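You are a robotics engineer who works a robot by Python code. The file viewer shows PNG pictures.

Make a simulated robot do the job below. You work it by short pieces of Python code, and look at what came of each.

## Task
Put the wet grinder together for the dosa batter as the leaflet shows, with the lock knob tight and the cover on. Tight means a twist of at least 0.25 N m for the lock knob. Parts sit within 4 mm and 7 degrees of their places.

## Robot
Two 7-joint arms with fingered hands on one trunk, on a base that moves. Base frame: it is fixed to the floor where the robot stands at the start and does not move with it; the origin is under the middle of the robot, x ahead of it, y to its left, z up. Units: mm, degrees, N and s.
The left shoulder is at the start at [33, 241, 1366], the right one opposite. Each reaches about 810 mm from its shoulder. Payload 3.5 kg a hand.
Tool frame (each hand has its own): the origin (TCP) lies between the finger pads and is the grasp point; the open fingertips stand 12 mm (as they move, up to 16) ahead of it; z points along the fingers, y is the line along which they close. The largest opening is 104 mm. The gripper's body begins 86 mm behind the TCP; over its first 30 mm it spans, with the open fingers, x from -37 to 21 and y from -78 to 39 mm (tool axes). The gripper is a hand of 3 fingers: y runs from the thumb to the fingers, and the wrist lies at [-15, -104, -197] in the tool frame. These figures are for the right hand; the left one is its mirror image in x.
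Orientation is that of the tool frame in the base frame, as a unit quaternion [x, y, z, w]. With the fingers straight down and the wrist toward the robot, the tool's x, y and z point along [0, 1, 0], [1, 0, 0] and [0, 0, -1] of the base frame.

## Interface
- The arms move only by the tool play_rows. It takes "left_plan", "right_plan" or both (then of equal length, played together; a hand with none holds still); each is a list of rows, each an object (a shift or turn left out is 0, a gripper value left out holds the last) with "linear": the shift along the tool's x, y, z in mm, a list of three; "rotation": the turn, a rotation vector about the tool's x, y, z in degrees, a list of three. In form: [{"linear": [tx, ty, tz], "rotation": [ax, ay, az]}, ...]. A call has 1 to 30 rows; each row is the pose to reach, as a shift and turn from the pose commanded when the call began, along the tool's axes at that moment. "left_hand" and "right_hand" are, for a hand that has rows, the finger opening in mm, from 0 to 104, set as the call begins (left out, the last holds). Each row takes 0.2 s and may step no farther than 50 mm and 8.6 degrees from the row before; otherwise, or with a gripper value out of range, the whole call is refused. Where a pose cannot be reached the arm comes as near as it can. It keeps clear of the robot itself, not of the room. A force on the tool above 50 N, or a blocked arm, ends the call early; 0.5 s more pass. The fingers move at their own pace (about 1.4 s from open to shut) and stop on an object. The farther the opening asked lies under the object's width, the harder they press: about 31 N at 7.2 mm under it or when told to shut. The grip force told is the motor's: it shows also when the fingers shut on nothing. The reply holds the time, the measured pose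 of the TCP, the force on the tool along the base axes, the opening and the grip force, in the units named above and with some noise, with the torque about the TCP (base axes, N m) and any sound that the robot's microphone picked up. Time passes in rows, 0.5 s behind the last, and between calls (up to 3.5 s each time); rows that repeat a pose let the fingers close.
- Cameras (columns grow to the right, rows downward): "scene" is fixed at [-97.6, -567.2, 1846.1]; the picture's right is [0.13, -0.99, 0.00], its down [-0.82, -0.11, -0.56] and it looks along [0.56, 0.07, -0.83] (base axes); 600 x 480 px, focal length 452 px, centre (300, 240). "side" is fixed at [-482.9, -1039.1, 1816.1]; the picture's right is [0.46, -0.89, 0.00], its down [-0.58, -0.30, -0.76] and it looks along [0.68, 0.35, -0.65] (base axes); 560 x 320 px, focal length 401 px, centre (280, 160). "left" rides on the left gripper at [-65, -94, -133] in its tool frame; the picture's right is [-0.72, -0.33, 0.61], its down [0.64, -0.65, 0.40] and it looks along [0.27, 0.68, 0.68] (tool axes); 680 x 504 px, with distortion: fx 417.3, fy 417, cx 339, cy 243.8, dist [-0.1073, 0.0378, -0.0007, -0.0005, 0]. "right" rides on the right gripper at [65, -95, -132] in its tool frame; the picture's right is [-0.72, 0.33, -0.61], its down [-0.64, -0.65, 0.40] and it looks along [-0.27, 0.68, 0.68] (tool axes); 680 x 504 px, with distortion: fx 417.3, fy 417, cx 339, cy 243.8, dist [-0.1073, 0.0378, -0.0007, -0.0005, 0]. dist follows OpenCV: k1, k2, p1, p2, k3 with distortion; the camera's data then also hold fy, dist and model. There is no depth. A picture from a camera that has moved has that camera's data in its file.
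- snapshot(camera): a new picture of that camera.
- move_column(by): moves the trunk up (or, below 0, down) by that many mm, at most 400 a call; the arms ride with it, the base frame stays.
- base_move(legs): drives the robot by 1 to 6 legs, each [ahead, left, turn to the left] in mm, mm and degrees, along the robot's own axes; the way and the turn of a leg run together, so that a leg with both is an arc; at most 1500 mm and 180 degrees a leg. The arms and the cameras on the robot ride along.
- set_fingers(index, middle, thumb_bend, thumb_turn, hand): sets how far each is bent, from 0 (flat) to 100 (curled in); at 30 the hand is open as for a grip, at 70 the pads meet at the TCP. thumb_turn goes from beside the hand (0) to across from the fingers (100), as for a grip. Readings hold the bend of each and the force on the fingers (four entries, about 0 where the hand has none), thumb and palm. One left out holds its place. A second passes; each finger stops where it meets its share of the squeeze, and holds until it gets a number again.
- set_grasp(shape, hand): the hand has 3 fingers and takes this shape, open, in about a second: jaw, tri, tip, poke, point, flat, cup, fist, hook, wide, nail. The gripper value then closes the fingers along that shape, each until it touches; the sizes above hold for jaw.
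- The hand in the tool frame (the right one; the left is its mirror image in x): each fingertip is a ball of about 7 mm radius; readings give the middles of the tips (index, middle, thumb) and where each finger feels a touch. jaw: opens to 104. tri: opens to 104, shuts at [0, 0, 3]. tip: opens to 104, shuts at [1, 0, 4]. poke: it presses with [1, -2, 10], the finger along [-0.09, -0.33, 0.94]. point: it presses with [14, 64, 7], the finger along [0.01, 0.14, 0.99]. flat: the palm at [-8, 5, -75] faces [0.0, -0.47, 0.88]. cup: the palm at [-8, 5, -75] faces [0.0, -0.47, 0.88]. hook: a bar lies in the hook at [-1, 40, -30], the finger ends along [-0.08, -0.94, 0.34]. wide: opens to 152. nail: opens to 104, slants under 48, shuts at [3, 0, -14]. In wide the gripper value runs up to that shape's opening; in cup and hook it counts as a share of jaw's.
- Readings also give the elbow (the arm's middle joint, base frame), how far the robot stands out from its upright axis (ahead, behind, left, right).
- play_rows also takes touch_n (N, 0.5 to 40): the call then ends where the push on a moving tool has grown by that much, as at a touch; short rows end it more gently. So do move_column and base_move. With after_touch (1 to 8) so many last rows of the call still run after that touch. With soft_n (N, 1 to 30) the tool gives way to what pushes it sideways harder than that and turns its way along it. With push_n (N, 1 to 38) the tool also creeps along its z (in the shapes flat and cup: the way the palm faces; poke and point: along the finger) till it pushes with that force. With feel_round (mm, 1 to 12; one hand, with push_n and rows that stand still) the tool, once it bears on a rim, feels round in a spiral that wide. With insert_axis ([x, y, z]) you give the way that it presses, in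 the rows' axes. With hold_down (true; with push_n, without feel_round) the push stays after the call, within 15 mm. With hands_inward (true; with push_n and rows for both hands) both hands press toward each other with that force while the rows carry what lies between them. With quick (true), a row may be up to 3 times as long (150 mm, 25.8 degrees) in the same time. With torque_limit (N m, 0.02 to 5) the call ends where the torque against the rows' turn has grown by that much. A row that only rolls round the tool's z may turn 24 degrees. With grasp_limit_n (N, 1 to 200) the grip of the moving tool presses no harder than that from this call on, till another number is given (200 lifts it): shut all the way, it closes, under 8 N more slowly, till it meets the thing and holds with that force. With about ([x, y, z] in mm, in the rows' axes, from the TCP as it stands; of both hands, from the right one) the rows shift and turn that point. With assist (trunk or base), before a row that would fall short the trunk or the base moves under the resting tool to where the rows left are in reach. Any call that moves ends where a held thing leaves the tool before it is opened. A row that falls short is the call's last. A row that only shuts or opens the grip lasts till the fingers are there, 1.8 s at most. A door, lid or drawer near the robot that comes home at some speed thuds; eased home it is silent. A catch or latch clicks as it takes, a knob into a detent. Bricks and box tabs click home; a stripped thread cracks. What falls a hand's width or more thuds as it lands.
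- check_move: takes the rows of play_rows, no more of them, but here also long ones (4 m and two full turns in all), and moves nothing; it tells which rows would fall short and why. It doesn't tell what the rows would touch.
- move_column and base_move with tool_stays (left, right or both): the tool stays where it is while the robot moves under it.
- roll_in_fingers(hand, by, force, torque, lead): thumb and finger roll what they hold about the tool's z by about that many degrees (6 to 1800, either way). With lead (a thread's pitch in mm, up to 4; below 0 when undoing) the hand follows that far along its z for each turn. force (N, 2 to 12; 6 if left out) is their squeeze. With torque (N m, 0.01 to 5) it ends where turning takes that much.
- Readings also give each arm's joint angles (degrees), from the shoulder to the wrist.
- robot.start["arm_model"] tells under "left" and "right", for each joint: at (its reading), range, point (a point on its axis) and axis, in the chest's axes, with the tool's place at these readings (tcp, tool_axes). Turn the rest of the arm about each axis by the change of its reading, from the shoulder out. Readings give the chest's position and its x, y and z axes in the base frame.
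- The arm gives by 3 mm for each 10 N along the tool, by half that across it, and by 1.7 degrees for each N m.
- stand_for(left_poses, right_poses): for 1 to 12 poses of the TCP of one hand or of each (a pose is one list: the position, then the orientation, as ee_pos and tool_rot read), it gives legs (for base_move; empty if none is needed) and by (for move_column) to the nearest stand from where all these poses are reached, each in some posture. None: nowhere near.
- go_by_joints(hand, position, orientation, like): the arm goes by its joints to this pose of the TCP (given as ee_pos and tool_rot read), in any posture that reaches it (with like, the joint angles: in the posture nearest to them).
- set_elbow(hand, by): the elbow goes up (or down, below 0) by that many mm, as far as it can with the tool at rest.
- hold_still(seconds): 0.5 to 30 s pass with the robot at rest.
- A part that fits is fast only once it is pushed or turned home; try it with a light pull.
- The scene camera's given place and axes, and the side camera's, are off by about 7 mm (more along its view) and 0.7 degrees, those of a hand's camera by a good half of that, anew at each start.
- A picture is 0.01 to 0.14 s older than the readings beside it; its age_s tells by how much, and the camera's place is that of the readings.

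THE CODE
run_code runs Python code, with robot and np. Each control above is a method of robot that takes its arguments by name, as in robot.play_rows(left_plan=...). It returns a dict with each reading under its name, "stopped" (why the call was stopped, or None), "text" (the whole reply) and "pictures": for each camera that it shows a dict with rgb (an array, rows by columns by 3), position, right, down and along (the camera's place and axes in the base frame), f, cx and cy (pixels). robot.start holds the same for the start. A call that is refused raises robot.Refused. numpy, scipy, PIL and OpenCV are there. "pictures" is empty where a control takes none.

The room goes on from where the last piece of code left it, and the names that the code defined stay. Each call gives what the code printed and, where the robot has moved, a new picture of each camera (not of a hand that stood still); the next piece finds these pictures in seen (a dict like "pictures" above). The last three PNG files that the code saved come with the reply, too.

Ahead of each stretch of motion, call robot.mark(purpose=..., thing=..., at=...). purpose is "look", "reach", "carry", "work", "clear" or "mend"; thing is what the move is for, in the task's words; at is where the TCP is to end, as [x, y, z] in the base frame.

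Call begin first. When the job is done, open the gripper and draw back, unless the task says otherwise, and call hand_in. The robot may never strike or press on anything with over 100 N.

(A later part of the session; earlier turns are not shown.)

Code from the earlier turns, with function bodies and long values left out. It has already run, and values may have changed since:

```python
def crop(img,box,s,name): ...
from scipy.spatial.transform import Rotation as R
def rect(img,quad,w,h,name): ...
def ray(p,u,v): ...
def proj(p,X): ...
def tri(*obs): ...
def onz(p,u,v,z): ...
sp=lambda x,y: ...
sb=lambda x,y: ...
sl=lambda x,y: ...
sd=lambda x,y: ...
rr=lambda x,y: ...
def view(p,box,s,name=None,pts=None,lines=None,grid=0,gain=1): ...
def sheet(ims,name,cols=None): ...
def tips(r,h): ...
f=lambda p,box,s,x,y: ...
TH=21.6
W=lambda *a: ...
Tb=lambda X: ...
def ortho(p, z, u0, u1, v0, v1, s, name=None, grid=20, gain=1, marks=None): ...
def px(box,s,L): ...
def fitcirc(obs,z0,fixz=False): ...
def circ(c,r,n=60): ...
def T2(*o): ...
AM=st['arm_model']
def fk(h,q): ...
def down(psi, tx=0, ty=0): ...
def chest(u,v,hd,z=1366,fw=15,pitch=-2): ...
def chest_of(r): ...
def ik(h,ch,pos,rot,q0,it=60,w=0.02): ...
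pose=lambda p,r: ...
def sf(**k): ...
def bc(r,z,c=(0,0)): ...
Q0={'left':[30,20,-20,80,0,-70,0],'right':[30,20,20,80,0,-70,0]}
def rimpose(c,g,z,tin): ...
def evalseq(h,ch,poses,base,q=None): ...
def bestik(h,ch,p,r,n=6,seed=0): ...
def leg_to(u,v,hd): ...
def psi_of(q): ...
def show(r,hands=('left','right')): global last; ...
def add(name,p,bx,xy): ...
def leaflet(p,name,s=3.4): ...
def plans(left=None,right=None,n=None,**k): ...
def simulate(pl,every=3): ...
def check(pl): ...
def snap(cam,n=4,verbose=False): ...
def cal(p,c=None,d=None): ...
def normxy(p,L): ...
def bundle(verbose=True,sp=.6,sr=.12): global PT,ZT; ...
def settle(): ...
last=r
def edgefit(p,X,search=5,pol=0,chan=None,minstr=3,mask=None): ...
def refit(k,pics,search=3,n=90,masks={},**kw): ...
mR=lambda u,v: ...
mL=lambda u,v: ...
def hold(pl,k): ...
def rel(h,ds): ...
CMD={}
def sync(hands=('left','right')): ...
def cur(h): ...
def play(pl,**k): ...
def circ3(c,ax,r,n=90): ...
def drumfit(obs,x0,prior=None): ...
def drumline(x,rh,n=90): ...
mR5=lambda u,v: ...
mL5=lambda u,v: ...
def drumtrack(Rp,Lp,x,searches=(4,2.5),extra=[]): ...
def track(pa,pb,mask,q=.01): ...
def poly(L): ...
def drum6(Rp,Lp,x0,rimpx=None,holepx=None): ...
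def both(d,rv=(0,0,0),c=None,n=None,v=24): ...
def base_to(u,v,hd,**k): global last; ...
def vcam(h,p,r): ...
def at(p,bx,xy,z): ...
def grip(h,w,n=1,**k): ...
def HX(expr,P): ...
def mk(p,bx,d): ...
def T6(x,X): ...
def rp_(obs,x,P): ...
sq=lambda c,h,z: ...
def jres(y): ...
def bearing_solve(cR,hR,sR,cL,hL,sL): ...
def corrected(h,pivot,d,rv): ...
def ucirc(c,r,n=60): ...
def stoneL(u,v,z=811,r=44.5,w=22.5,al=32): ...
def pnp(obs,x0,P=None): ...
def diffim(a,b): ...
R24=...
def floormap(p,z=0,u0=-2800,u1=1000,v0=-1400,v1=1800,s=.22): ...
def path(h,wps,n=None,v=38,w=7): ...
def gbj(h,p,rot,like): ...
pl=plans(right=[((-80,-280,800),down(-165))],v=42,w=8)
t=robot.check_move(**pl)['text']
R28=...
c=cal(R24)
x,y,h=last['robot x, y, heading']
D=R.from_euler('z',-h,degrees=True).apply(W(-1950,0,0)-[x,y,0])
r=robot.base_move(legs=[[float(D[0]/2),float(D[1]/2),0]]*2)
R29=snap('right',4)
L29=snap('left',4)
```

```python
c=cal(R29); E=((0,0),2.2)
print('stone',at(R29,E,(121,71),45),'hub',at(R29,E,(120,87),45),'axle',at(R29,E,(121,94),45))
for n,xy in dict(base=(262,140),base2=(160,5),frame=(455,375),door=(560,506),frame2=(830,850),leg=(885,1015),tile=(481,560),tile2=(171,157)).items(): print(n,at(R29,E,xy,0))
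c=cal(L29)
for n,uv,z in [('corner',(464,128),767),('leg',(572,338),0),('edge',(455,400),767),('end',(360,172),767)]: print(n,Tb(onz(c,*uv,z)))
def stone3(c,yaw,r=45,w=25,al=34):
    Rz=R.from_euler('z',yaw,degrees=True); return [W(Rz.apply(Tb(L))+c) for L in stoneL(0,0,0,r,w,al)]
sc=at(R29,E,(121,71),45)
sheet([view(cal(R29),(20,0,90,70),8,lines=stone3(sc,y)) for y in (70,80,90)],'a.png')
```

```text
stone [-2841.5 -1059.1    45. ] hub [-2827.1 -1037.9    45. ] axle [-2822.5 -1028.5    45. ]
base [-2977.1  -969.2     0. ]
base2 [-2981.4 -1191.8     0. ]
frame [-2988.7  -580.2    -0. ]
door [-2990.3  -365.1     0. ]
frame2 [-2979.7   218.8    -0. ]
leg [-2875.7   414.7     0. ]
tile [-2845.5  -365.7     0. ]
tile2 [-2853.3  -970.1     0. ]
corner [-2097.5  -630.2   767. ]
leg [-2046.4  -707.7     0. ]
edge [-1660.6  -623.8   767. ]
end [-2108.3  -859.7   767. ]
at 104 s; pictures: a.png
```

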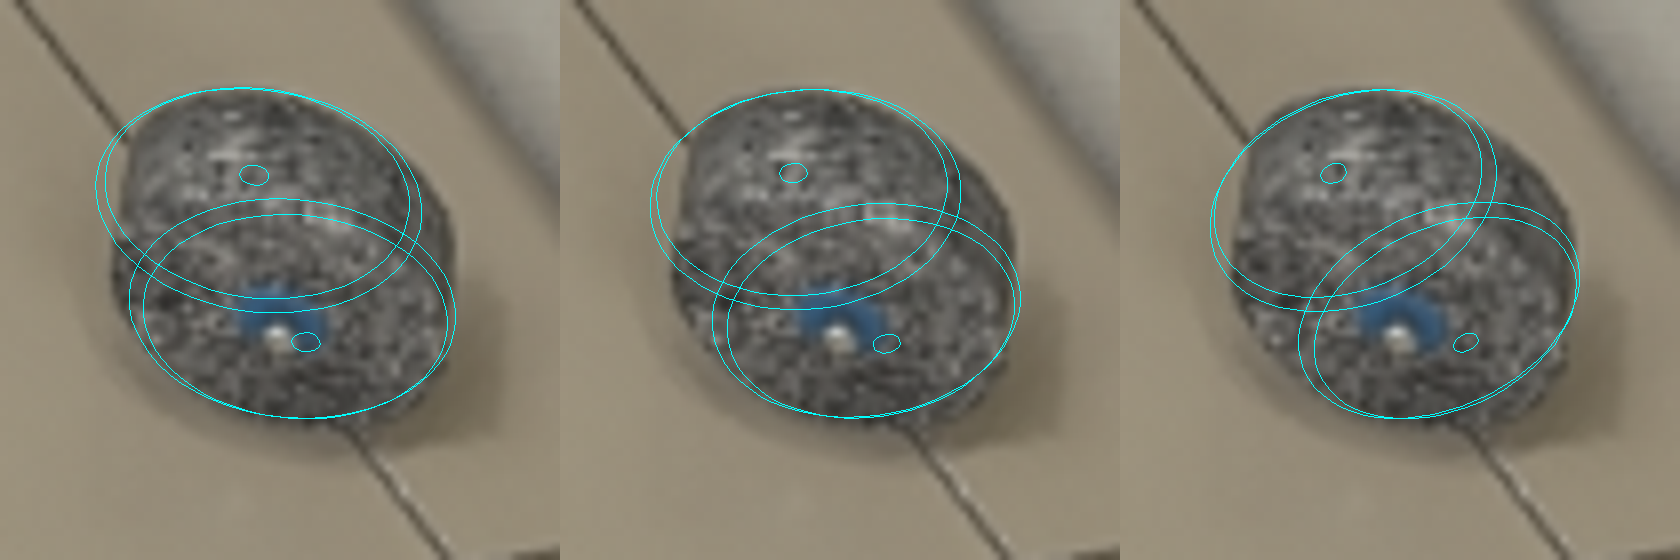

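```python
def B():
    x,y,h=last['robot x, y, heading']; b=Tb([x,y,0]); return b[0],b[1],h-TH
def rob(a,l,z):
    u,v,h=B(); c,s=np.cos(np.radians(h)),np.sin(np.radians(h)); return np.array([u+c*a-s*l,v+s*a+c*l,z])
def torob(p):
    u,v,h=B(); c,s=np.cos(np.radians(h)),np.sin(np.radians(h)); d=np.array(p,float)-[u,v,0]; return np.array([c*d[0]+s*d[1],-s*d[0]+c*d[1],d[2]])
def hang(h,tx=45,yaw=0,fw=0):
    hd=B()[2]; r=down(hd+(90 if h=='left' else -90)+yaw,tx)
    return R.from_rotvec(W(np.sin(np.radians(hd)),-np.cos(np.radians(hd)),0)*fw,degrees=True)*r
print(Tb(hang('right',49.5).apply([0,217,185])),torob(np.r_[B()[:2],0]+Tb(hang('right',49.5,0,10).apply([0,217,185]))))
for h,sg in(('left',1),('right',-1)):
    q,e,m,P=ik(h,chest_of(last),W(rob(330,sg*200,760)),hang(h,35),Q0[h],it=80); print(h,q.round(),e,m,torob(P[3]),torob(P[5]))
pl=plans(left=[(rob(480,260,900),down(B()[2]+5,10)),(rob(330,200,760),hang('left',35))],right=[(rob(250,-330,790),down(B()[2]-90,15)),(rob(330,-200,760),hang('right',35))],w=8)
simulate(pl); check(pl)
```

```text
[  -0.2   -0.1 -285.2] [  49.5   -0.3 -280.8]
left [  0.   9. -14.  82.   6. -79. 103.] 9.087278555216599e-14 31.7518807423492 [  52.9  282.3 1063. ] [315.  227.5 981.5]
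right [  0.   8. -12.  83.   6. -79. 102.] 4.1450966747844243e-13 31.368627973721786 [  51.5 -275.6 1062.7] [ 314.9 -227.6  981.5]
left 24 rows
   2 [-1597.  -486.  1027.] 0 56 [ 56.  39. -54.  68.  90. -59. -45.] elb [-1494.  -134.  1229.]
   5 [-1588.  -456.   979.] 0 63 [ 51.  44. -59.  81.  67. -51.  -6.] elb [-1481.  -103.  1218.]
   8 [-1585.  -425.   934.] 0 57 [ 44.  44. -61.  87.  45. -55.  30.] elb [-1486.   -87.  1198.]
   11 [-1585.  -393.   892.] 0 51 [ 37.  41. -59.  89.  29. -64.  57.] elb [-1500.   -72.  1172.]
   14 [-1596.  -360.   853.] 0 44 [ 30.  37. -56.  88.  23. -71.  78.] elb [-1520.   -61.  1147.]
   17 [-1620.  -327.   816.] 0 40 [ 24.  33. -52.  85.  23. -75.  95.] elb [-1542.   -46.  1124.]
   20 [-1654.  -292.   781.] 0 39 [ 15.  29. -44.  83.  23. -76. 112.] elb [-1568.   -20.  1101.]
   23 [-1680.  -269.   760.] 0 40 [  8.  24. -36.  82.  22. -75. 121.] elb [-1597.     6.  1084.]
right 24 rows
   2 [-2314.  -260.   799.] 0 32 [-32.   9.   8. 108. -24. -74.  95.] elb [-2262.    38.  1101.]
   5 [-2281.  -285.   797.] 0 30 [-27.   7.   7. 107. -21. -78.  92.] elb [-2246.    14.  1087.]
   8 [-2246.  -307.   794.] 0 29 [-21.   6.   5. 104. -19. -81.  91.] elb [-2234.    -9.  1076.]
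   11 [-2210.  -325.   790.] 0 28 [-17.   5.   3. 102. -16. -83.  91.] elb [-2223.   -31.  1069.]
   14 [-2173.  -340.   784.] 0 28 [-12.   5.   1.  98. -12. -84.  92.] elb [-2214.   -53.  1064.]
   17 [-2134.  -353.   776.] 0 28 [ -8.   5.  -2.  93.  -7. -84.  94.] elb [-2206.   -74.  1062.]
   20 [-2095.  -363.   767.] 0 28 [ -3.   5.  -5.  87.  -2. -82.  96.] elb [-2199.   -96.  1061.]
   23 [-2068.  -369.   760.] 0 28 [ -0.   5.  -8.  83.   3. -80.  98.] elb [-2197.  -111.  1061.]
every row is in reach
left fingertips at the last pose, as now bent (base frame): [[-1443.0, -861.0, 741.0], [-1453.0, -847.0, 741.0], [-1484.0, -884.0, 774.0]]
right fingertips at the last pose, as now bent (base frame): [[-1781.0, -1107.0, 760.0], [-1796.0, -1095.0, 755.0], [-1792.0, -1104.0, 757.0]]
at 104 s; pictures: scene, side
```

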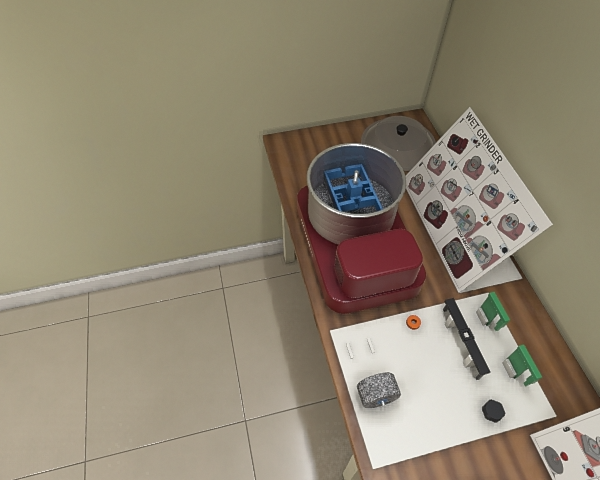

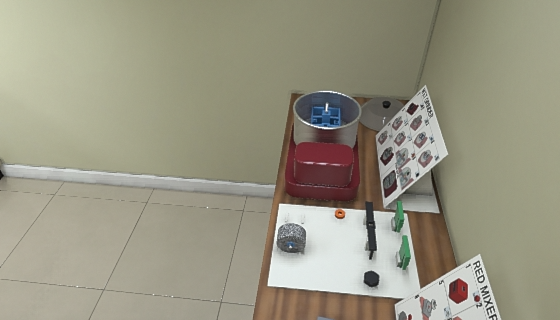

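```python
r=play(pl,left_hand=104,right_hand=104)
r=base_to(-2530,-60,-90)
r=robot.move_column(by=-300); show(r)
print(r['stands out'],r['trunk travel left (down, up)'],r['chest axes'],torob(Tb(r['chest position'])))
```

```text
t 109.7 stopped: None | base [-1956.      0.7] -75.6 chest [-1950.    -11.5  1363.9] pitch 2.0
  left [-1679.4  -269.3   760.7] psi 14.3 lean [-31.8  -8. ] F [ 0.7 -0.3  0. ] M [-0.017, -0.015, 0.0] w 99.1 g 0.1
     q [ 11.  27. -44.  82.  26. -73. 126.] elbow [-1581.    -5.  1095.] ff [0.1, 0.1, 0.0, 0.0, 0.1, 0.0]
  right [-2067.3  -369.3   761.3] psi -165.6 lean [31.9  8.1] F [-0.3 -0.7 -0.4] M [-0.002, 0.022, 0.01] w 97.2 g 0.0
     q [  1.  12. -18.  82.  10. -78. 106.] elbow [-2224.  -128.  1069.] ff [0.0, 0.1, 0.0, 0.1, 0.0, 0.0]
  >> left joints allow a turn about the tool's z of: [150.0, -80.0]
  >> right joints allow a turn about the tool's z of: [80.0, -150.0]
t 113.4 stopped: None | base [-2520.8   -59.2] -89.7 chest [-2521.3   -72.6  1366.6] pitch 2.0
  left [-2323.9  -388.7   760.7] psi 0.2 lean [-32.9   0. ] F [-0.6  0.1 -1. ] M [-0.015, 0.017, 0.01] w 99.1 g 0.0
     q [ 11.  28. -44.  82.  26. -73. 126.] elbow [-2160.  -159.  1096.] ff [0.0, 0.0, 0.0, 0.1, 0.1, 0.0]
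  right [-2724.6  -390.8   760.6] psi -179.9 lean [32.9  0.1] F [-0.6  0.   0.5] M [0.009, -0.004, 0.0] w 97.2 g 0.1
     q [  1.  12. -18.  82.  10. -78. 106.] elbow [-2819.  -118.  1068.] ff [0.0, 0.1, 0.1, 0.0, 0.1, 0.0]
t 118.0 stopped: None | base [-2521.3   -59.2] -89.7 chest [-2523.1  -156.6  1064.3] pitch 15.5
  left [-2325.7  -389.4   462.2] psi 0.1 lean [-33.    0.2] F [-0.9  0.7 -0.1] M [-0.013, -0.006, -0.01] w 99.1 g 0.1
     q [ -1.  11. -14.  97.   5. -79. 106.] elbow [-2229.  -113.   766.] ff [0.0, 0.1, 0.0, 0.0, 0.0, 0.1]
  right [-2726.   -391.2   459.9] psi 180.0 lean [33.   0.1] F [-0.1 -0.4 -0.1] M [-0.009, 0.058, 0.04] w 97.2 g 0.1
     q [ -3.  -5.   3.  97.  -6. -78.  87.] elbow [-2744.  -109.   764.] ff [0.1, 0.0, 0.0, 0.0, 0.1, 0.0]
[413.0, 240.0, 354.0, 297.0] [-160.0, 594.0] [[0.3573, -0.895, -0.267], [0.9288, 0.3707, 0.0001], [0.0988, -0.248, 0.9637]] [  97.4   -2.3 1064.3]
at 118 s; pictures: scene, right, left, side
```

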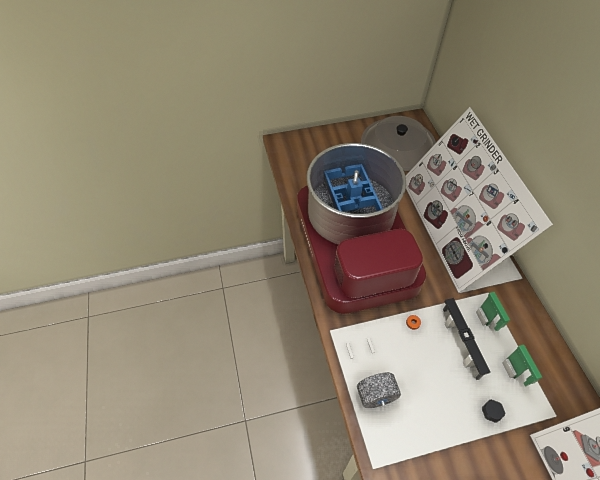

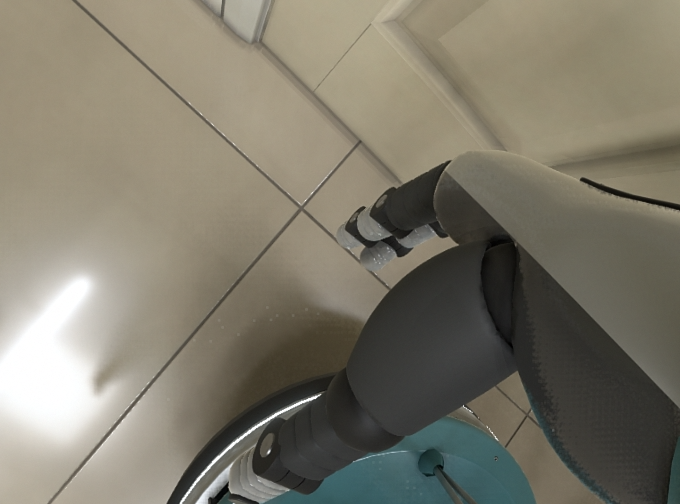

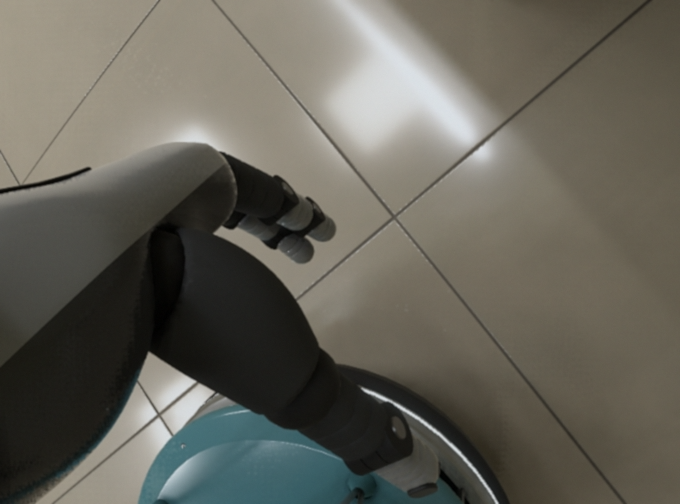

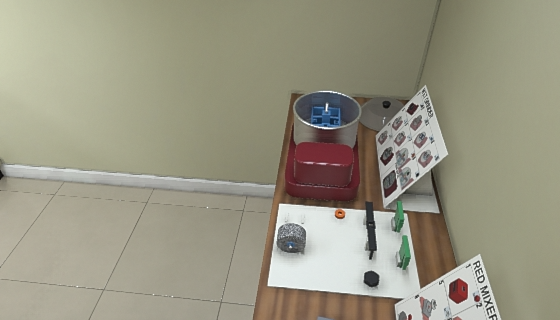

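```python
import inspect
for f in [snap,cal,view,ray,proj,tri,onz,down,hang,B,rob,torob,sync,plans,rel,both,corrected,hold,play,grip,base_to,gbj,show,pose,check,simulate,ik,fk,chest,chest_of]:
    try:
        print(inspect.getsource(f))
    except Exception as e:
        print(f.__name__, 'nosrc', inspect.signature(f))
```

```text
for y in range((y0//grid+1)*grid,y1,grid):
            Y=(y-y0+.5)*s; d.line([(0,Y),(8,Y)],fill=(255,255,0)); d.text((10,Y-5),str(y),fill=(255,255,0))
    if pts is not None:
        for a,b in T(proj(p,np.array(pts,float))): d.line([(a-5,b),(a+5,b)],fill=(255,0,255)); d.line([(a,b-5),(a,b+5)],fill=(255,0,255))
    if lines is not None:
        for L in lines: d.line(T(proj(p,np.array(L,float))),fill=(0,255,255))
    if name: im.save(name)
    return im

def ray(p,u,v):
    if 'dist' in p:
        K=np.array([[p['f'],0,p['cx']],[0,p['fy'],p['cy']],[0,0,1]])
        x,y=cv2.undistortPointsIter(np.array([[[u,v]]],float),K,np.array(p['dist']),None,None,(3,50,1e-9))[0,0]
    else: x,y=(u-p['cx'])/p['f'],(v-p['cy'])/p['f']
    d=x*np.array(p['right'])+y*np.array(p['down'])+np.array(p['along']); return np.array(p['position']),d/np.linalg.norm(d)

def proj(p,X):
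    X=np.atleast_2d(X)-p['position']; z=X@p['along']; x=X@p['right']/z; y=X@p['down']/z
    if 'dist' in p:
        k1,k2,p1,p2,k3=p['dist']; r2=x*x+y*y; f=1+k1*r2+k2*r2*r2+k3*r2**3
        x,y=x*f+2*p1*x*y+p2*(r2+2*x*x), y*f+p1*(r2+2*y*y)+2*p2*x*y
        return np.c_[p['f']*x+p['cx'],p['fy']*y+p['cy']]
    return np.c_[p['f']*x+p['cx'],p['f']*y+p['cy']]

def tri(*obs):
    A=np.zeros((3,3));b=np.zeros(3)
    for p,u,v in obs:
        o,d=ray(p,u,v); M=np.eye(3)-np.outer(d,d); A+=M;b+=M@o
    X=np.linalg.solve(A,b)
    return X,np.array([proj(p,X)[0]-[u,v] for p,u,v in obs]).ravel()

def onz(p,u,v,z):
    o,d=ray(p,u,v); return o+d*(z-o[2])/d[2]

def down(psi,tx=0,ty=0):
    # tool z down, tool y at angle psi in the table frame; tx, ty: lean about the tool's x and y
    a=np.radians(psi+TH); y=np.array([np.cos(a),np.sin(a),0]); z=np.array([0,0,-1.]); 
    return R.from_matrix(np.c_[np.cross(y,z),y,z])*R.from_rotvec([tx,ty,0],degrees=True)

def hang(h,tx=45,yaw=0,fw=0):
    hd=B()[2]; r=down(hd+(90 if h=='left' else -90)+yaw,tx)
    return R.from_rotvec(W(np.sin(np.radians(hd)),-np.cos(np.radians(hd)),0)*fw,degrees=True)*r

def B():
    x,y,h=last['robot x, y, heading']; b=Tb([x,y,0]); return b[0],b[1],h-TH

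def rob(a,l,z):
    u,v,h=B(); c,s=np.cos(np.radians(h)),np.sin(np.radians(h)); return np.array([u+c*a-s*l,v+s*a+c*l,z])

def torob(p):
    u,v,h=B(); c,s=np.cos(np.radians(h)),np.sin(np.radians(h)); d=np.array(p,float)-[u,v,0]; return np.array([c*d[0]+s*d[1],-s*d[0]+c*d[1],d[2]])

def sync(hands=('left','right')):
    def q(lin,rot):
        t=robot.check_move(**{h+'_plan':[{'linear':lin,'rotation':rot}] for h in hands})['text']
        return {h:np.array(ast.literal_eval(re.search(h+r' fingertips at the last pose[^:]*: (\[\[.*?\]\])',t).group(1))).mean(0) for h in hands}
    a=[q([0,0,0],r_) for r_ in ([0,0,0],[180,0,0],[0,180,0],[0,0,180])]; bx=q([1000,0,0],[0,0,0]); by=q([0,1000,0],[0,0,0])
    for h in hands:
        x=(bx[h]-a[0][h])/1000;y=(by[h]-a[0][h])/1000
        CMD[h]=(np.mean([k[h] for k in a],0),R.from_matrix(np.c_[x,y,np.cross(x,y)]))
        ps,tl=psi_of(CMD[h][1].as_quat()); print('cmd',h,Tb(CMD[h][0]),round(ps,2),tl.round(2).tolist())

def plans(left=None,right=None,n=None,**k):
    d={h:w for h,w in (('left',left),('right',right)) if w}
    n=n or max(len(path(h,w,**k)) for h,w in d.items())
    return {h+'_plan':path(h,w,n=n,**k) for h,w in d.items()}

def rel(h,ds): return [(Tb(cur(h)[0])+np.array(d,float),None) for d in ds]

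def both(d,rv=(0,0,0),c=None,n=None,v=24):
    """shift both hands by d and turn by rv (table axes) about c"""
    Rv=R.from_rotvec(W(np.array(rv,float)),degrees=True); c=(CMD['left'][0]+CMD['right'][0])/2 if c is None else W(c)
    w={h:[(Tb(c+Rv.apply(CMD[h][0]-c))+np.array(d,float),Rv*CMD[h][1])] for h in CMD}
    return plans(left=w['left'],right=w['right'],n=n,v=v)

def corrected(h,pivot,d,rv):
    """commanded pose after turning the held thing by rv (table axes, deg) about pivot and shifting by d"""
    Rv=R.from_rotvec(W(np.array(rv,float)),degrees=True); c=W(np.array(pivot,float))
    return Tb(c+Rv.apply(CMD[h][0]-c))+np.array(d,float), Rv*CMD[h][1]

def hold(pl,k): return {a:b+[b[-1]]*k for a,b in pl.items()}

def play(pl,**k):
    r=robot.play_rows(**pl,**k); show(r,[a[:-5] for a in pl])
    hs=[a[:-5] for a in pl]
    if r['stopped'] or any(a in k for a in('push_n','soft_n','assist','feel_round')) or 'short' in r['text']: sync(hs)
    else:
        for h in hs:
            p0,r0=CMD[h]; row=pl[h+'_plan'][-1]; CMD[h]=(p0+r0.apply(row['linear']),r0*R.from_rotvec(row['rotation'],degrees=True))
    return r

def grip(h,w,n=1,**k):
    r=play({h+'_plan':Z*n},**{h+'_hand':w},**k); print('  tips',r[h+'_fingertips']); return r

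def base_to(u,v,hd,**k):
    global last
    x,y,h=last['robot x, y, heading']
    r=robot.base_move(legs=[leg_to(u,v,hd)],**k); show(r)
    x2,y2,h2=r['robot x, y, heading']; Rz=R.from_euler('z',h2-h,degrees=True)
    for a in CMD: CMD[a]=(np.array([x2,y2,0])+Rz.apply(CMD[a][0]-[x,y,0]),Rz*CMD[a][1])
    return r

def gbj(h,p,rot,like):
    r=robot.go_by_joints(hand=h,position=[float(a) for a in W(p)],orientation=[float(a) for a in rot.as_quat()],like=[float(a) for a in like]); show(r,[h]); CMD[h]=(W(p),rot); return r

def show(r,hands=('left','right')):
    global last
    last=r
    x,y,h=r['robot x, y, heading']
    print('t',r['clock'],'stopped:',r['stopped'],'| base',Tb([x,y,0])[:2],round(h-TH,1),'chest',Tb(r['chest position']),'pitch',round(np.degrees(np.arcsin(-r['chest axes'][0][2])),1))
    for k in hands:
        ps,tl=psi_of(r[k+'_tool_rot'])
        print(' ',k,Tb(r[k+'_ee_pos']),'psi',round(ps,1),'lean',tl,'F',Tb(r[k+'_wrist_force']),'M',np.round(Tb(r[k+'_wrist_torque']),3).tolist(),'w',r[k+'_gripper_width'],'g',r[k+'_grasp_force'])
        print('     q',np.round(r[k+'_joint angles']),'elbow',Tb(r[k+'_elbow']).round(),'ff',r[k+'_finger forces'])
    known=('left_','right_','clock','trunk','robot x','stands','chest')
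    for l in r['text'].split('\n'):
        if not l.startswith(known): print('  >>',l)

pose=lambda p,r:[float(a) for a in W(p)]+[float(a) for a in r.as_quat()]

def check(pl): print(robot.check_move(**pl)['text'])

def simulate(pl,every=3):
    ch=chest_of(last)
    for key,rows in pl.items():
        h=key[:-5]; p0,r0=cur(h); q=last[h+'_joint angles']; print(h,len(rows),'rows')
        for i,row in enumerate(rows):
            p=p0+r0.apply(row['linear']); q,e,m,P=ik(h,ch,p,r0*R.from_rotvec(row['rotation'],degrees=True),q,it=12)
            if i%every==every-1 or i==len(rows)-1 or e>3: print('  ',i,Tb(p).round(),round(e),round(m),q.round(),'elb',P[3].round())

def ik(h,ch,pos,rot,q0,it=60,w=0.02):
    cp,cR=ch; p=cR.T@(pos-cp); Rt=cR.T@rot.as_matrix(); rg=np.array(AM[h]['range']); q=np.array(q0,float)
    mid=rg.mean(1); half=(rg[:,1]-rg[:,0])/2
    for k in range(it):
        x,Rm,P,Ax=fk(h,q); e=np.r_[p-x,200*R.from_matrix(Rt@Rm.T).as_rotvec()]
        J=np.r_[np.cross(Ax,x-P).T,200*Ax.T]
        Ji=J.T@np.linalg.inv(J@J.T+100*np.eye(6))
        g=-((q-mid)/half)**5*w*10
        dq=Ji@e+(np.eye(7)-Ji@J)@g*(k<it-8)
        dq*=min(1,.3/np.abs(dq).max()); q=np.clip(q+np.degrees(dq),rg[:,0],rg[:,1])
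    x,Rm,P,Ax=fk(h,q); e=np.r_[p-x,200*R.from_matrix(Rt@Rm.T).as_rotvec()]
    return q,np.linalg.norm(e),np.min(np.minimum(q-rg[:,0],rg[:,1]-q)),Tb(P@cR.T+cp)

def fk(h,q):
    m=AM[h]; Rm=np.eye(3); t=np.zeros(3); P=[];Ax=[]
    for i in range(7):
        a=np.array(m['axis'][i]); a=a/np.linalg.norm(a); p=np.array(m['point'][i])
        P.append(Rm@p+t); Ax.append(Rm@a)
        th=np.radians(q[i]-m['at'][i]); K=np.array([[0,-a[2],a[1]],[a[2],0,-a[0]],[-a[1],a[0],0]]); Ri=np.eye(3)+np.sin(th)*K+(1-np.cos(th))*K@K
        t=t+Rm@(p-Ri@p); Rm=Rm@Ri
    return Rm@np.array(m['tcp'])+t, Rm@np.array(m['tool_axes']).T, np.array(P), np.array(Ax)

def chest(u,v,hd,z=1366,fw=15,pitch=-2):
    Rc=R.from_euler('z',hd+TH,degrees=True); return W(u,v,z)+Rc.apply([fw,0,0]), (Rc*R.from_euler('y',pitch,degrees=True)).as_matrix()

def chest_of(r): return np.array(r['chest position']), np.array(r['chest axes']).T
at 118 s; pictures: none, as the robot has not moved
```

```python
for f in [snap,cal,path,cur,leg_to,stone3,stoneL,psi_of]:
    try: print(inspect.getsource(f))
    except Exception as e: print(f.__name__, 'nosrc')
sync()
print(last['text'])
pl_=snap('left',1); pr_=snap('right',1)
view(pl_,name='a.png'); view(pr_,name='b.png')
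print(AM['left'])
```

```text
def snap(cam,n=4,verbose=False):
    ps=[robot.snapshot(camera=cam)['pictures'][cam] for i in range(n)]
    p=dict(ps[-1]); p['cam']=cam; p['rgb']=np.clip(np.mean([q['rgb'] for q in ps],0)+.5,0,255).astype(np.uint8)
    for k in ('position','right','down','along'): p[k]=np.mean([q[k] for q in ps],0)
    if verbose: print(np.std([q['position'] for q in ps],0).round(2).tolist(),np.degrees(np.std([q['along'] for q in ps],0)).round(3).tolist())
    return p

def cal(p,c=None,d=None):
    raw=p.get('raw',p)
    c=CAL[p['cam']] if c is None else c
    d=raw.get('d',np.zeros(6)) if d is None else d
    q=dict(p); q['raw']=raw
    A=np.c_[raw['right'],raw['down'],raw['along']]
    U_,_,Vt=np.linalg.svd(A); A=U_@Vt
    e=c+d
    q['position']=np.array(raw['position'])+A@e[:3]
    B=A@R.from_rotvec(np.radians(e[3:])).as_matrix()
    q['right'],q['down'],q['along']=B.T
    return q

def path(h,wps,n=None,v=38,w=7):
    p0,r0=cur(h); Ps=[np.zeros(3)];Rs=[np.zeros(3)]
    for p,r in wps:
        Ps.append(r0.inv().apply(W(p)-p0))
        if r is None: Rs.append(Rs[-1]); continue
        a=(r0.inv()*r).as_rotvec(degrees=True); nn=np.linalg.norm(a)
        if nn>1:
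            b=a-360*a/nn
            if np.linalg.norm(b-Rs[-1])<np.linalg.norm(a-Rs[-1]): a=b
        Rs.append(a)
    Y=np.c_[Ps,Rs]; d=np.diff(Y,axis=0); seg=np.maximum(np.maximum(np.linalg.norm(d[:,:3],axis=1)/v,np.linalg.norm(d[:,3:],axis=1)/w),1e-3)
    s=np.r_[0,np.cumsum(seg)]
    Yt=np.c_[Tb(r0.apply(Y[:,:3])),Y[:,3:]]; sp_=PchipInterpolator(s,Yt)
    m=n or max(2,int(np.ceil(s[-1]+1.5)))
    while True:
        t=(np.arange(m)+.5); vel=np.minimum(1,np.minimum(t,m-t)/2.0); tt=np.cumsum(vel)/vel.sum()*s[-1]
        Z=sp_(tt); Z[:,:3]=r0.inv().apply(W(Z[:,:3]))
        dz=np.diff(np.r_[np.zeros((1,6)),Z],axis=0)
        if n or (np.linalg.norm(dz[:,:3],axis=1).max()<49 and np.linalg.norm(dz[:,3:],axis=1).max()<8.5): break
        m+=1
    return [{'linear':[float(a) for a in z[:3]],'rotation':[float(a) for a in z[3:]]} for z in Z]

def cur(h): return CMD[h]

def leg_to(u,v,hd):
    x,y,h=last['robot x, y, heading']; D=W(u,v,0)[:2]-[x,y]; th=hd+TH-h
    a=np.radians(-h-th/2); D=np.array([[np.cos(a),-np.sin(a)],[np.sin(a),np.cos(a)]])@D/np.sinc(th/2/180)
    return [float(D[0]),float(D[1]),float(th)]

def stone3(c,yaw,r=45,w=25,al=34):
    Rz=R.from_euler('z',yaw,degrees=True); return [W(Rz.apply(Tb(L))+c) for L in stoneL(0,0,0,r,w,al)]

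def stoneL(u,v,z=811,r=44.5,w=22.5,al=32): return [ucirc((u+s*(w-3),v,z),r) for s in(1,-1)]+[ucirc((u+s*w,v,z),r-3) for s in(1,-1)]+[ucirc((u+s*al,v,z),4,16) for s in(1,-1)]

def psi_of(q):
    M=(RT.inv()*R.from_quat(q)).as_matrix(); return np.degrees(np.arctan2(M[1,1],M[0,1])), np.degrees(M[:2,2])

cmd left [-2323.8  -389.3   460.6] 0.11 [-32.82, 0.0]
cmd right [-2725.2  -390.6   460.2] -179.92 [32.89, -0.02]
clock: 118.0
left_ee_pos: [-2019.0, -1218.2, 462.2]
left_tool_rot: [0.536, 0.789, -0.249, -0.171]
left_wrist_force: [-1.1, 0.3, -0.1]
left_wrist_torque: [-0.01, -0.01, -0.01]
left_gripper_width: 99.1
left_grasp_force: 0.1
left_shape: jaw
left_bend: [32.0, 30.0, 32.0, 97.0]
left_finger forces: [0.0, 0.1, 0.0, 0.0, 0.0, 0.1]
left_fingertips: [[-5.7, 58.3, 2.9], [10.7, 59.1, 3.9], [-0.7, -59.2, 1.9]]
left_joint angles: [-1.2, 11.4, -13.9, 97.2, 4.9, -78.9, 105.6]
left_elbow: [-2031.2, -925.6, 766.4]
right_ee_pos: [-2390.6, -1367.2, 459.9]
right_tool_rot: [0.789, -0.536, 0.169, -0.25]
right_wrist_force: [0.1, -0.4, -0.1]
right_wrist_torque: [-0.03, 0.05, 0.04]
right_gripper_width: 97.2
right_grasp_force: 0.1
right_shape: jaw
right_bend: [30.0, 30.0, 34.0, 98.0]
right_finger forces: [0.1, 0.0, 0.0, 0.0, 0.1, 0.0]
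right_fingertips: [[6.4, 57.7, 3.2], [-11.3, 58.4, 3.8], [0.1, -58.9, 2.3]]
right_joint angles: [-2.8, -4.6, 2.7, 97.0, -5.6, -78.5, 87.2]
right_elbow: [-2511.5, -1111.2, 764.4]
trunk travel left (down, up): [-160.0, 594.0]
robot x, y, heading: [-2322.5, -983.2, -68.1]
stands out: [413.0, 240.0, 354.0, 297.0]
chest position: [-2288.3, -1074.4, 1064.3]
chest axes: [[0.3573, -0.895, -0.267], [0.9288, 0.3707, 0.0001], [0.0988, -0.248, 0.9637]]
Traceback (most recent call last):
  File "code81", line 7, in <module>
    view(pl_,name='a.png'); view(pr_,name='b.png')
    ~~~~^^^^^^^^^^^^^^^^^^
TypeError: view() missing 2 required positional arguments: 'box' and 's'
at 123 s; pictures: scene, side
```

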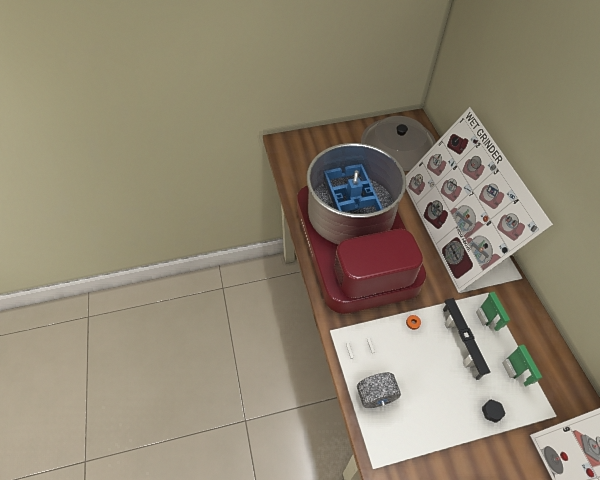

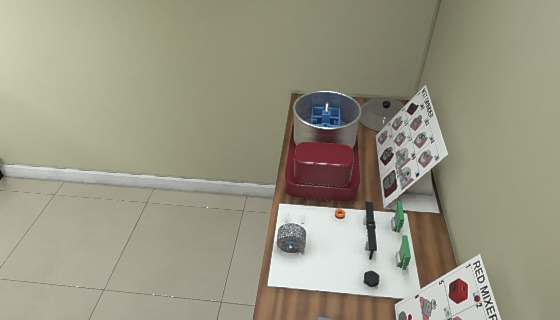

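```python
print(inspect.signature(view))
cl=cal(pl_); cr=cal(pr_)
view(cl,(0,0,680,504),1.5,'a.png',lines=stone3(np.array([-2842,-1060,45]),57)); view(cr,(0,0,680,504),1.5,'b.png',lines=stone3(np.array([-2842,-1060,45]),57))
print(AM['left']);print(AM['right'])
```

```text
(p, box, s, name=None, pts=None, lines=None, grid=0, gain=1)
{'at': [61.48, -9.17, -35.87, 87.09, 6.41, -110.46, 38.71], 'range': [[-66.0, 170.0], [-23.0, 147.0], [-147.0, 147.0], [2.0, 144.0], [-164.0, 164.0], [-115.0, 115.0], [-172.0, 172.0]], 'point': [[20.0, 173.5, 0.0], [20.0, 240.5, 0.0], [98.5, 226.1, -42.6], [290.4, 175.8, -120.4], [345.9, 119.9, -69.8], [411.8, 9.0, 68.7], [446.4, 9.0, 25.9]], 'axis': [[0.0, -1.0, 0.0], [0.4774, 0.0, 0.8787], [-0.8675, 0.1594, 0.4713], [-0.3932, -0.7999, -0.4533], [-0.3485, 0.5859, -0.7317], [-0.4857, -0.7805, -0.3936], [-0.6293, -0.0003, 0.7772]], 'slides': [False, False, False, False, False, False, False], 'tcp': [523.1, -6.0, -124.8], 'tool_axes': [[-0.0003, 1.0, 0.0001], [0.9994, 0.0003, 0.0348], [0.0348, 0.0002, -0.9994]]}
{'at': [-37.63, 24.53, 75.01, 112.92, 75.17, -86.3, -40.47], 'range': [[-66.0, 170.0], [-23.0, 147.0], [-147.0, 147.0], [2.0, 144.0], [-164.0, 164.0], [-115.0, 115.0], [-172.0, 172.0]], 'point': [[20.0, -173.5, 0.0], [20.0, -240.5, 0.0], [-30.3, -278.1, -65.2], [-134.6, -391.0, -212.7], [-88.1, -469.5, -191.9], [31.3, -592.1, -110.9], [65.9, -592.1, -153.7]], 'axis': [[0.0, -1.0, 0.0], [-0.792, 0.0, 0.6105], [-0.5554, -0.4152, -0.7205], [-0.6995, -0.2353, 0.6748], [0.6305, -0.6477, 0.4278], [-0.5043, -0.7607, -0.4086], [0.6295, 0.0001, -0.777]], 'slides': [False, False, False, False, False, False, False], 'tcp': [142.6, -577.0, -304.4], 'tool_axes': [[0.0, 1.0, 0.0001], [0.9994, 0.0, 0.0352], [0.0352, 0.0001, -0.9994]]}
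at 123 s; pictures: a.png, b.png
```

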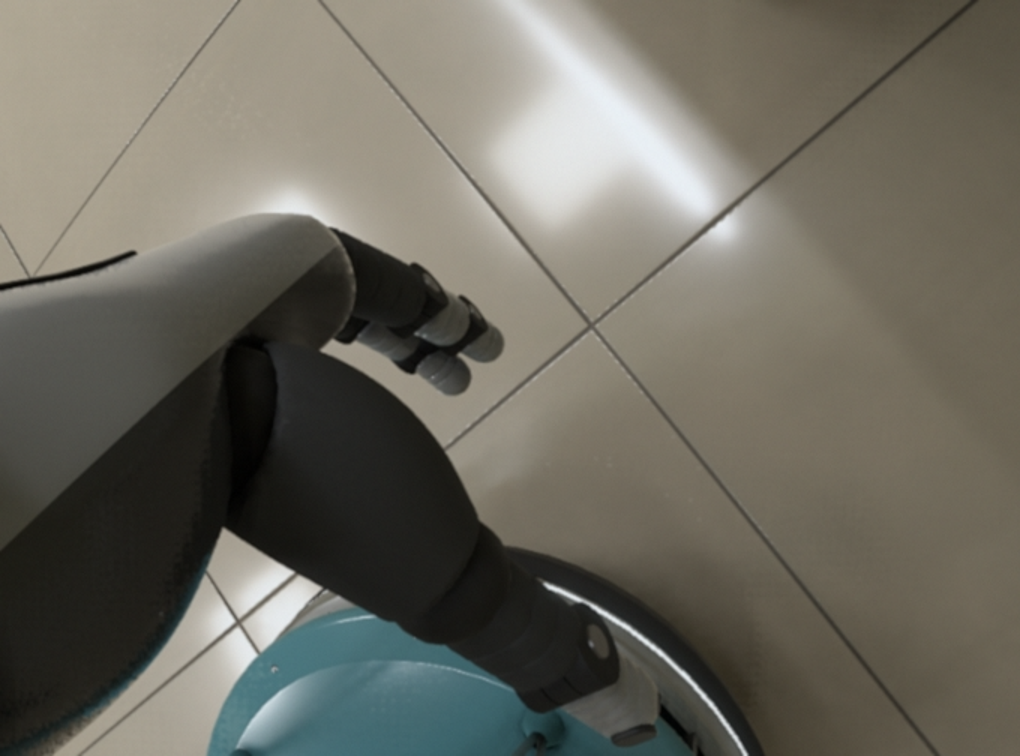

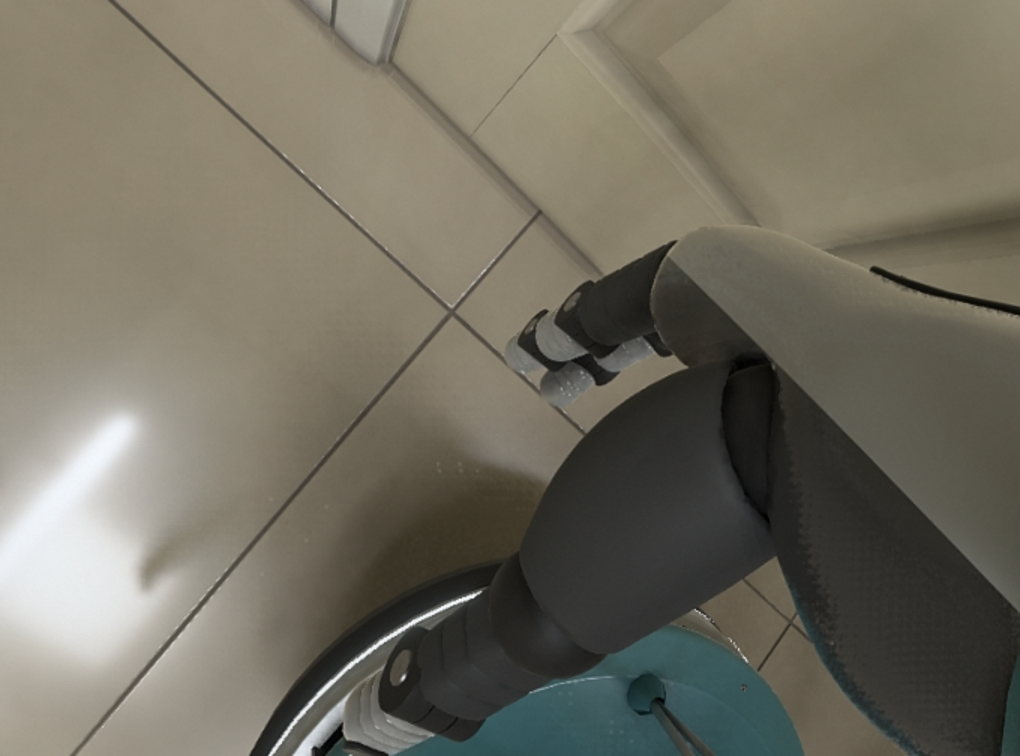

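```python
robot.mark(purpose='mend',thing='fallen roller stone',at=[float(a) for a in W(-2842,-1060,60)])
r=robot.move_column(by=-160); show(r); print(r['trunk travel left (down, up)'], r['stands out'], r['chest axes'])
sync()
```

```text
t 126.8 stopped: None | base [-2521.3   -59.2] -89.7 chest [-2524.1  -230.4   904.9] pitch 28.3
  left [-2324.5  -389.2   301. ] psi 0.3 lean [-32.8   0.1] F [ 0.  -0.2 -0.2] M [0.011, 0.028, 0.0] w 99.1 g 0.1
     q [ -1.  14. -14. 106.   3. -75. 108.] elbow [-2216.  -128.   623.] ff [0.0, 0.0, 0.1, 0.0, 0.0, 0.0]
  right [-2724.9  -390.4   301.8] psi -180.0 lean [32.8 -0. ] F [-1.3 -0.3  0.5] M [0.013, 0.006, 0.0] w 97.2 g 0.1
     q [ -2.  13. -13. 106.   2. -75. 107.] elbow [-2822.  -123.   628.] ff [0.0, 0.0, 0.1, 0.1, 0.0, 0.0]
[0.0, 754.0] [413.0, 240.0, 367.0, 361.0] [[0.3264, -0.8179, -0.4738], [0.9288, 0.3707, 0.0], [0.1756, -0.44, 0.8807]]
cmd left [-2323.8  -389.3   300.7] 0.11 [-32.82, 0.0]
cmd right [-2725.2  -390.6   300.3] -179.94 [32.9, 0.01]
at 129 s; pictures: scene, right, left, side
```

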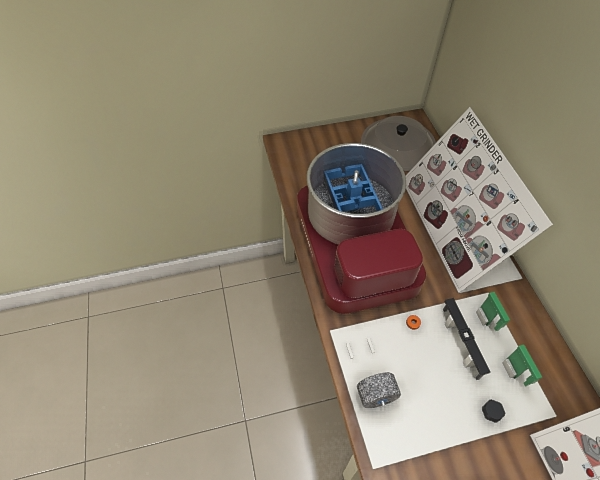

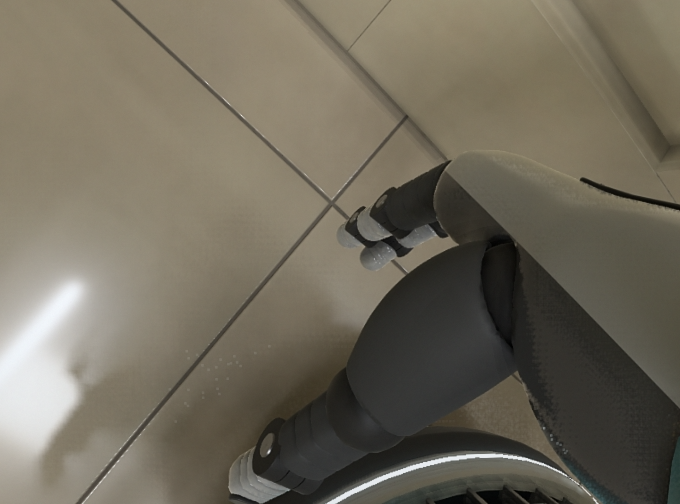

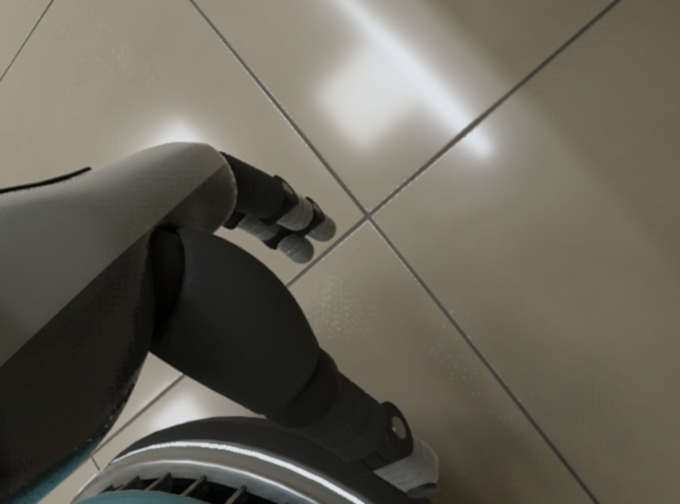

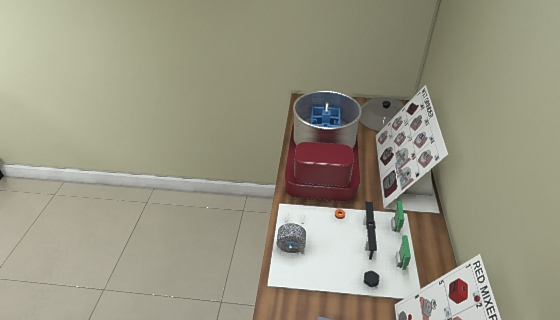

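```python
def shoulder(h,r=None):
    cp,cR=chest_of(r or last); return Tb(cp+cR@np.array([20,240.5 if h=='left' else -240.5,0]))
print(shoulder('left'),shoulder('right'),torob(shoulder('right')))
def row_to(h,p,rot):
    p0,r0=CMD[h]; return {'linear':[float(a) for a in r0.inv().apply(W(p)-p0)],'rotation':[float(a) for a in (r0.inv()*rot).as_rotvec(degrees=True)]}
for z in (110,95,85,70):
    t=robot.check_move(right_plan=[row_to('right',rob(215,-275,z),hang('right',26))])['text']
    print(z,t,'\n')
```

```text
[-2283.5  -247.4   895.4] [-2764.5  -248.7   895.4] [ 188.2 -244.2  895.4]
110 every row is in reach
right fingertips at the last pose, as now bent (base frame): [[-2542.0, -1311.0, 82.0], [-2549.0, -1294.0, 81.0], [-2448.0, -1265.0, 134.0]] 

95 every row is in reach
right fingertips at the last pose, as now bent (base frame): [[-2542.0, -1311.0, 67.0], [-2549.0, -1294.0, 66.0], [-2448.0, -1265.0, 119.0]] 

85 right hand would fall short: row 1 (row 1: the arm is stretched; short by 8.0 mm and 0.0 degrees; no clear posture reaches the last pose from here; with assist the robot looks for a place from which the rows are in reach)
right fingertips at the last pose, as now bent (base frame): [[-2542.0, -1311.0, 57.0], [-2549.0, -1294.0, 56.0], [-2448.0, -1265.0, 109.0]] 

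70 right hand would fall short: row 1 (row 1: the arm is stretched; short by 26.0 mm and 1.0 degrees; no clear posture reaches the last pose from here; with assist the robot looks for a place from which the rows are in reach)
right fingertips at the last pose, as now bent (base frame): [[-2542.0, -1311.0, 42.0], [-2549.0, -1294.0, 41.0], [-2448.0, -1265.0, 94.0]]
at 132 s; pictures: scene, side
```

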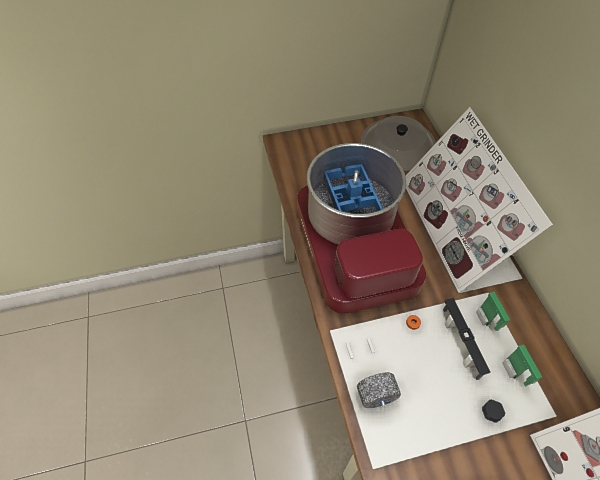

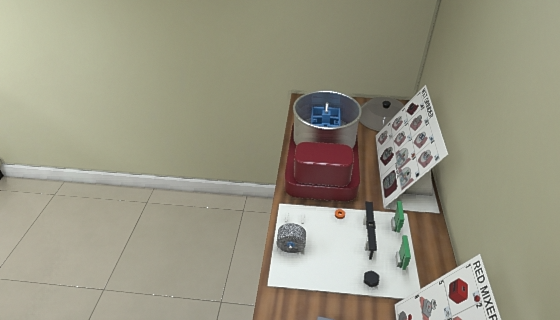

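```python
r=robot.set_grasp(shape='flat',hand='right'); show(r,['right']); print(r['right_fingertips'],r['right_bend'],r['stands out'])
print(r['text'])
```

```text
t 135.3 stopped: None | base [-2521.3   -59.2] -89.7 chest [-2524.   -230.4   904.8] pitch 28.3
  right [-2726.1  -391.3   301.1] psi 180.0 lean [32.8 -0.2] F [ 0.  -0.4  0.6] M [-0.013, -0.059, -0.03] w 0.0 g 0.1
     q [ -2.  13. -13. 106.   2. -74. 107.] elbow [-2826.  -125.   626.] ff [0.0, 0.0, 0.1, 0.0, 0.0, 0.0]
[[10.8, 94.0, -21.4], [-11.6, 103.2, -16.3], [49.8, 51.1, -44.8]] [1.0, 3.0, 33.0, 7.0] [413.0, 240.0, 367.0, 360.0]
clock: 135.3
left_ee_pos: [-2017.3, -1218.3, 301.6]
left_tool_rot: [0.535, 0.79, -0.248, -0.17]
left_wrist_force: [-0.2, -0.6, -0.2]
left_wrist_torque: [0.0, 0.01, 0.0]
left_gripper_width: 99.1
left_grasp_force: 0.1
left_shape: jaw
left_bend: [32.0, 30.0, 32.0, 97.0]
left_finger forces: [0.0, 0.0, 0.1, 0.0, 0.1, 0.0]
left_fingertips: [[-5.7, 58.3, 2.9], [10.7, 59.1, 3.9], [-0.7, -59.2, 1.9]]
left_joint angles: [-1.1, 13.7, -14.5, 106.0, 2.6, -75.0, 108.5]
left_elbow: [-2013.6, -935.2, 622.9]
right_ee_pos: [-2390.6, -1367.4, 301.1]
right_tool_rot: [0.789, -0.537, 0.17, -0.248]
right_wrist_force: [0.2, -0.4, 0.6]
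right_wrist_torque: [0.01, -0.06, -0.03]
right_gripper_width: 0.0
right_grasp_force: 0.1
right_shape: flat
right_bend: [1.0, 3.0, 33.0, 7.0]
right_finger forces: [0.0, 0.0, 0.1, 0.0, 0.0, 0.0]
right_fingertips: [[10.8, 94.0, -21.4], [-11.6, 103.2, -16.3], [49.8, 51.1, -44.8]]
right_joint angles: [-1.8, 12.6, -12.8, 106.1, 2.3, -74.5, 106.9]
right_elbow: [-2581.7, -1156.1, 625.5]
trunk travel left (down, up): [0.0, 754.0]
robot x, y, heading: [-2322.5, -983.2, -68.1]
stands out: [413.0, 240.0, 367.0, 360.0]
chest position: [-2261.9, -1143.4, 904.8]
chest axes: [[0.3264, -0.8179, -0.4738], [0.9288, 0.3707, 0.0], [0.1756, -0.4401, 0.8806]]
at 135 s; pictures: scene, right, side
```

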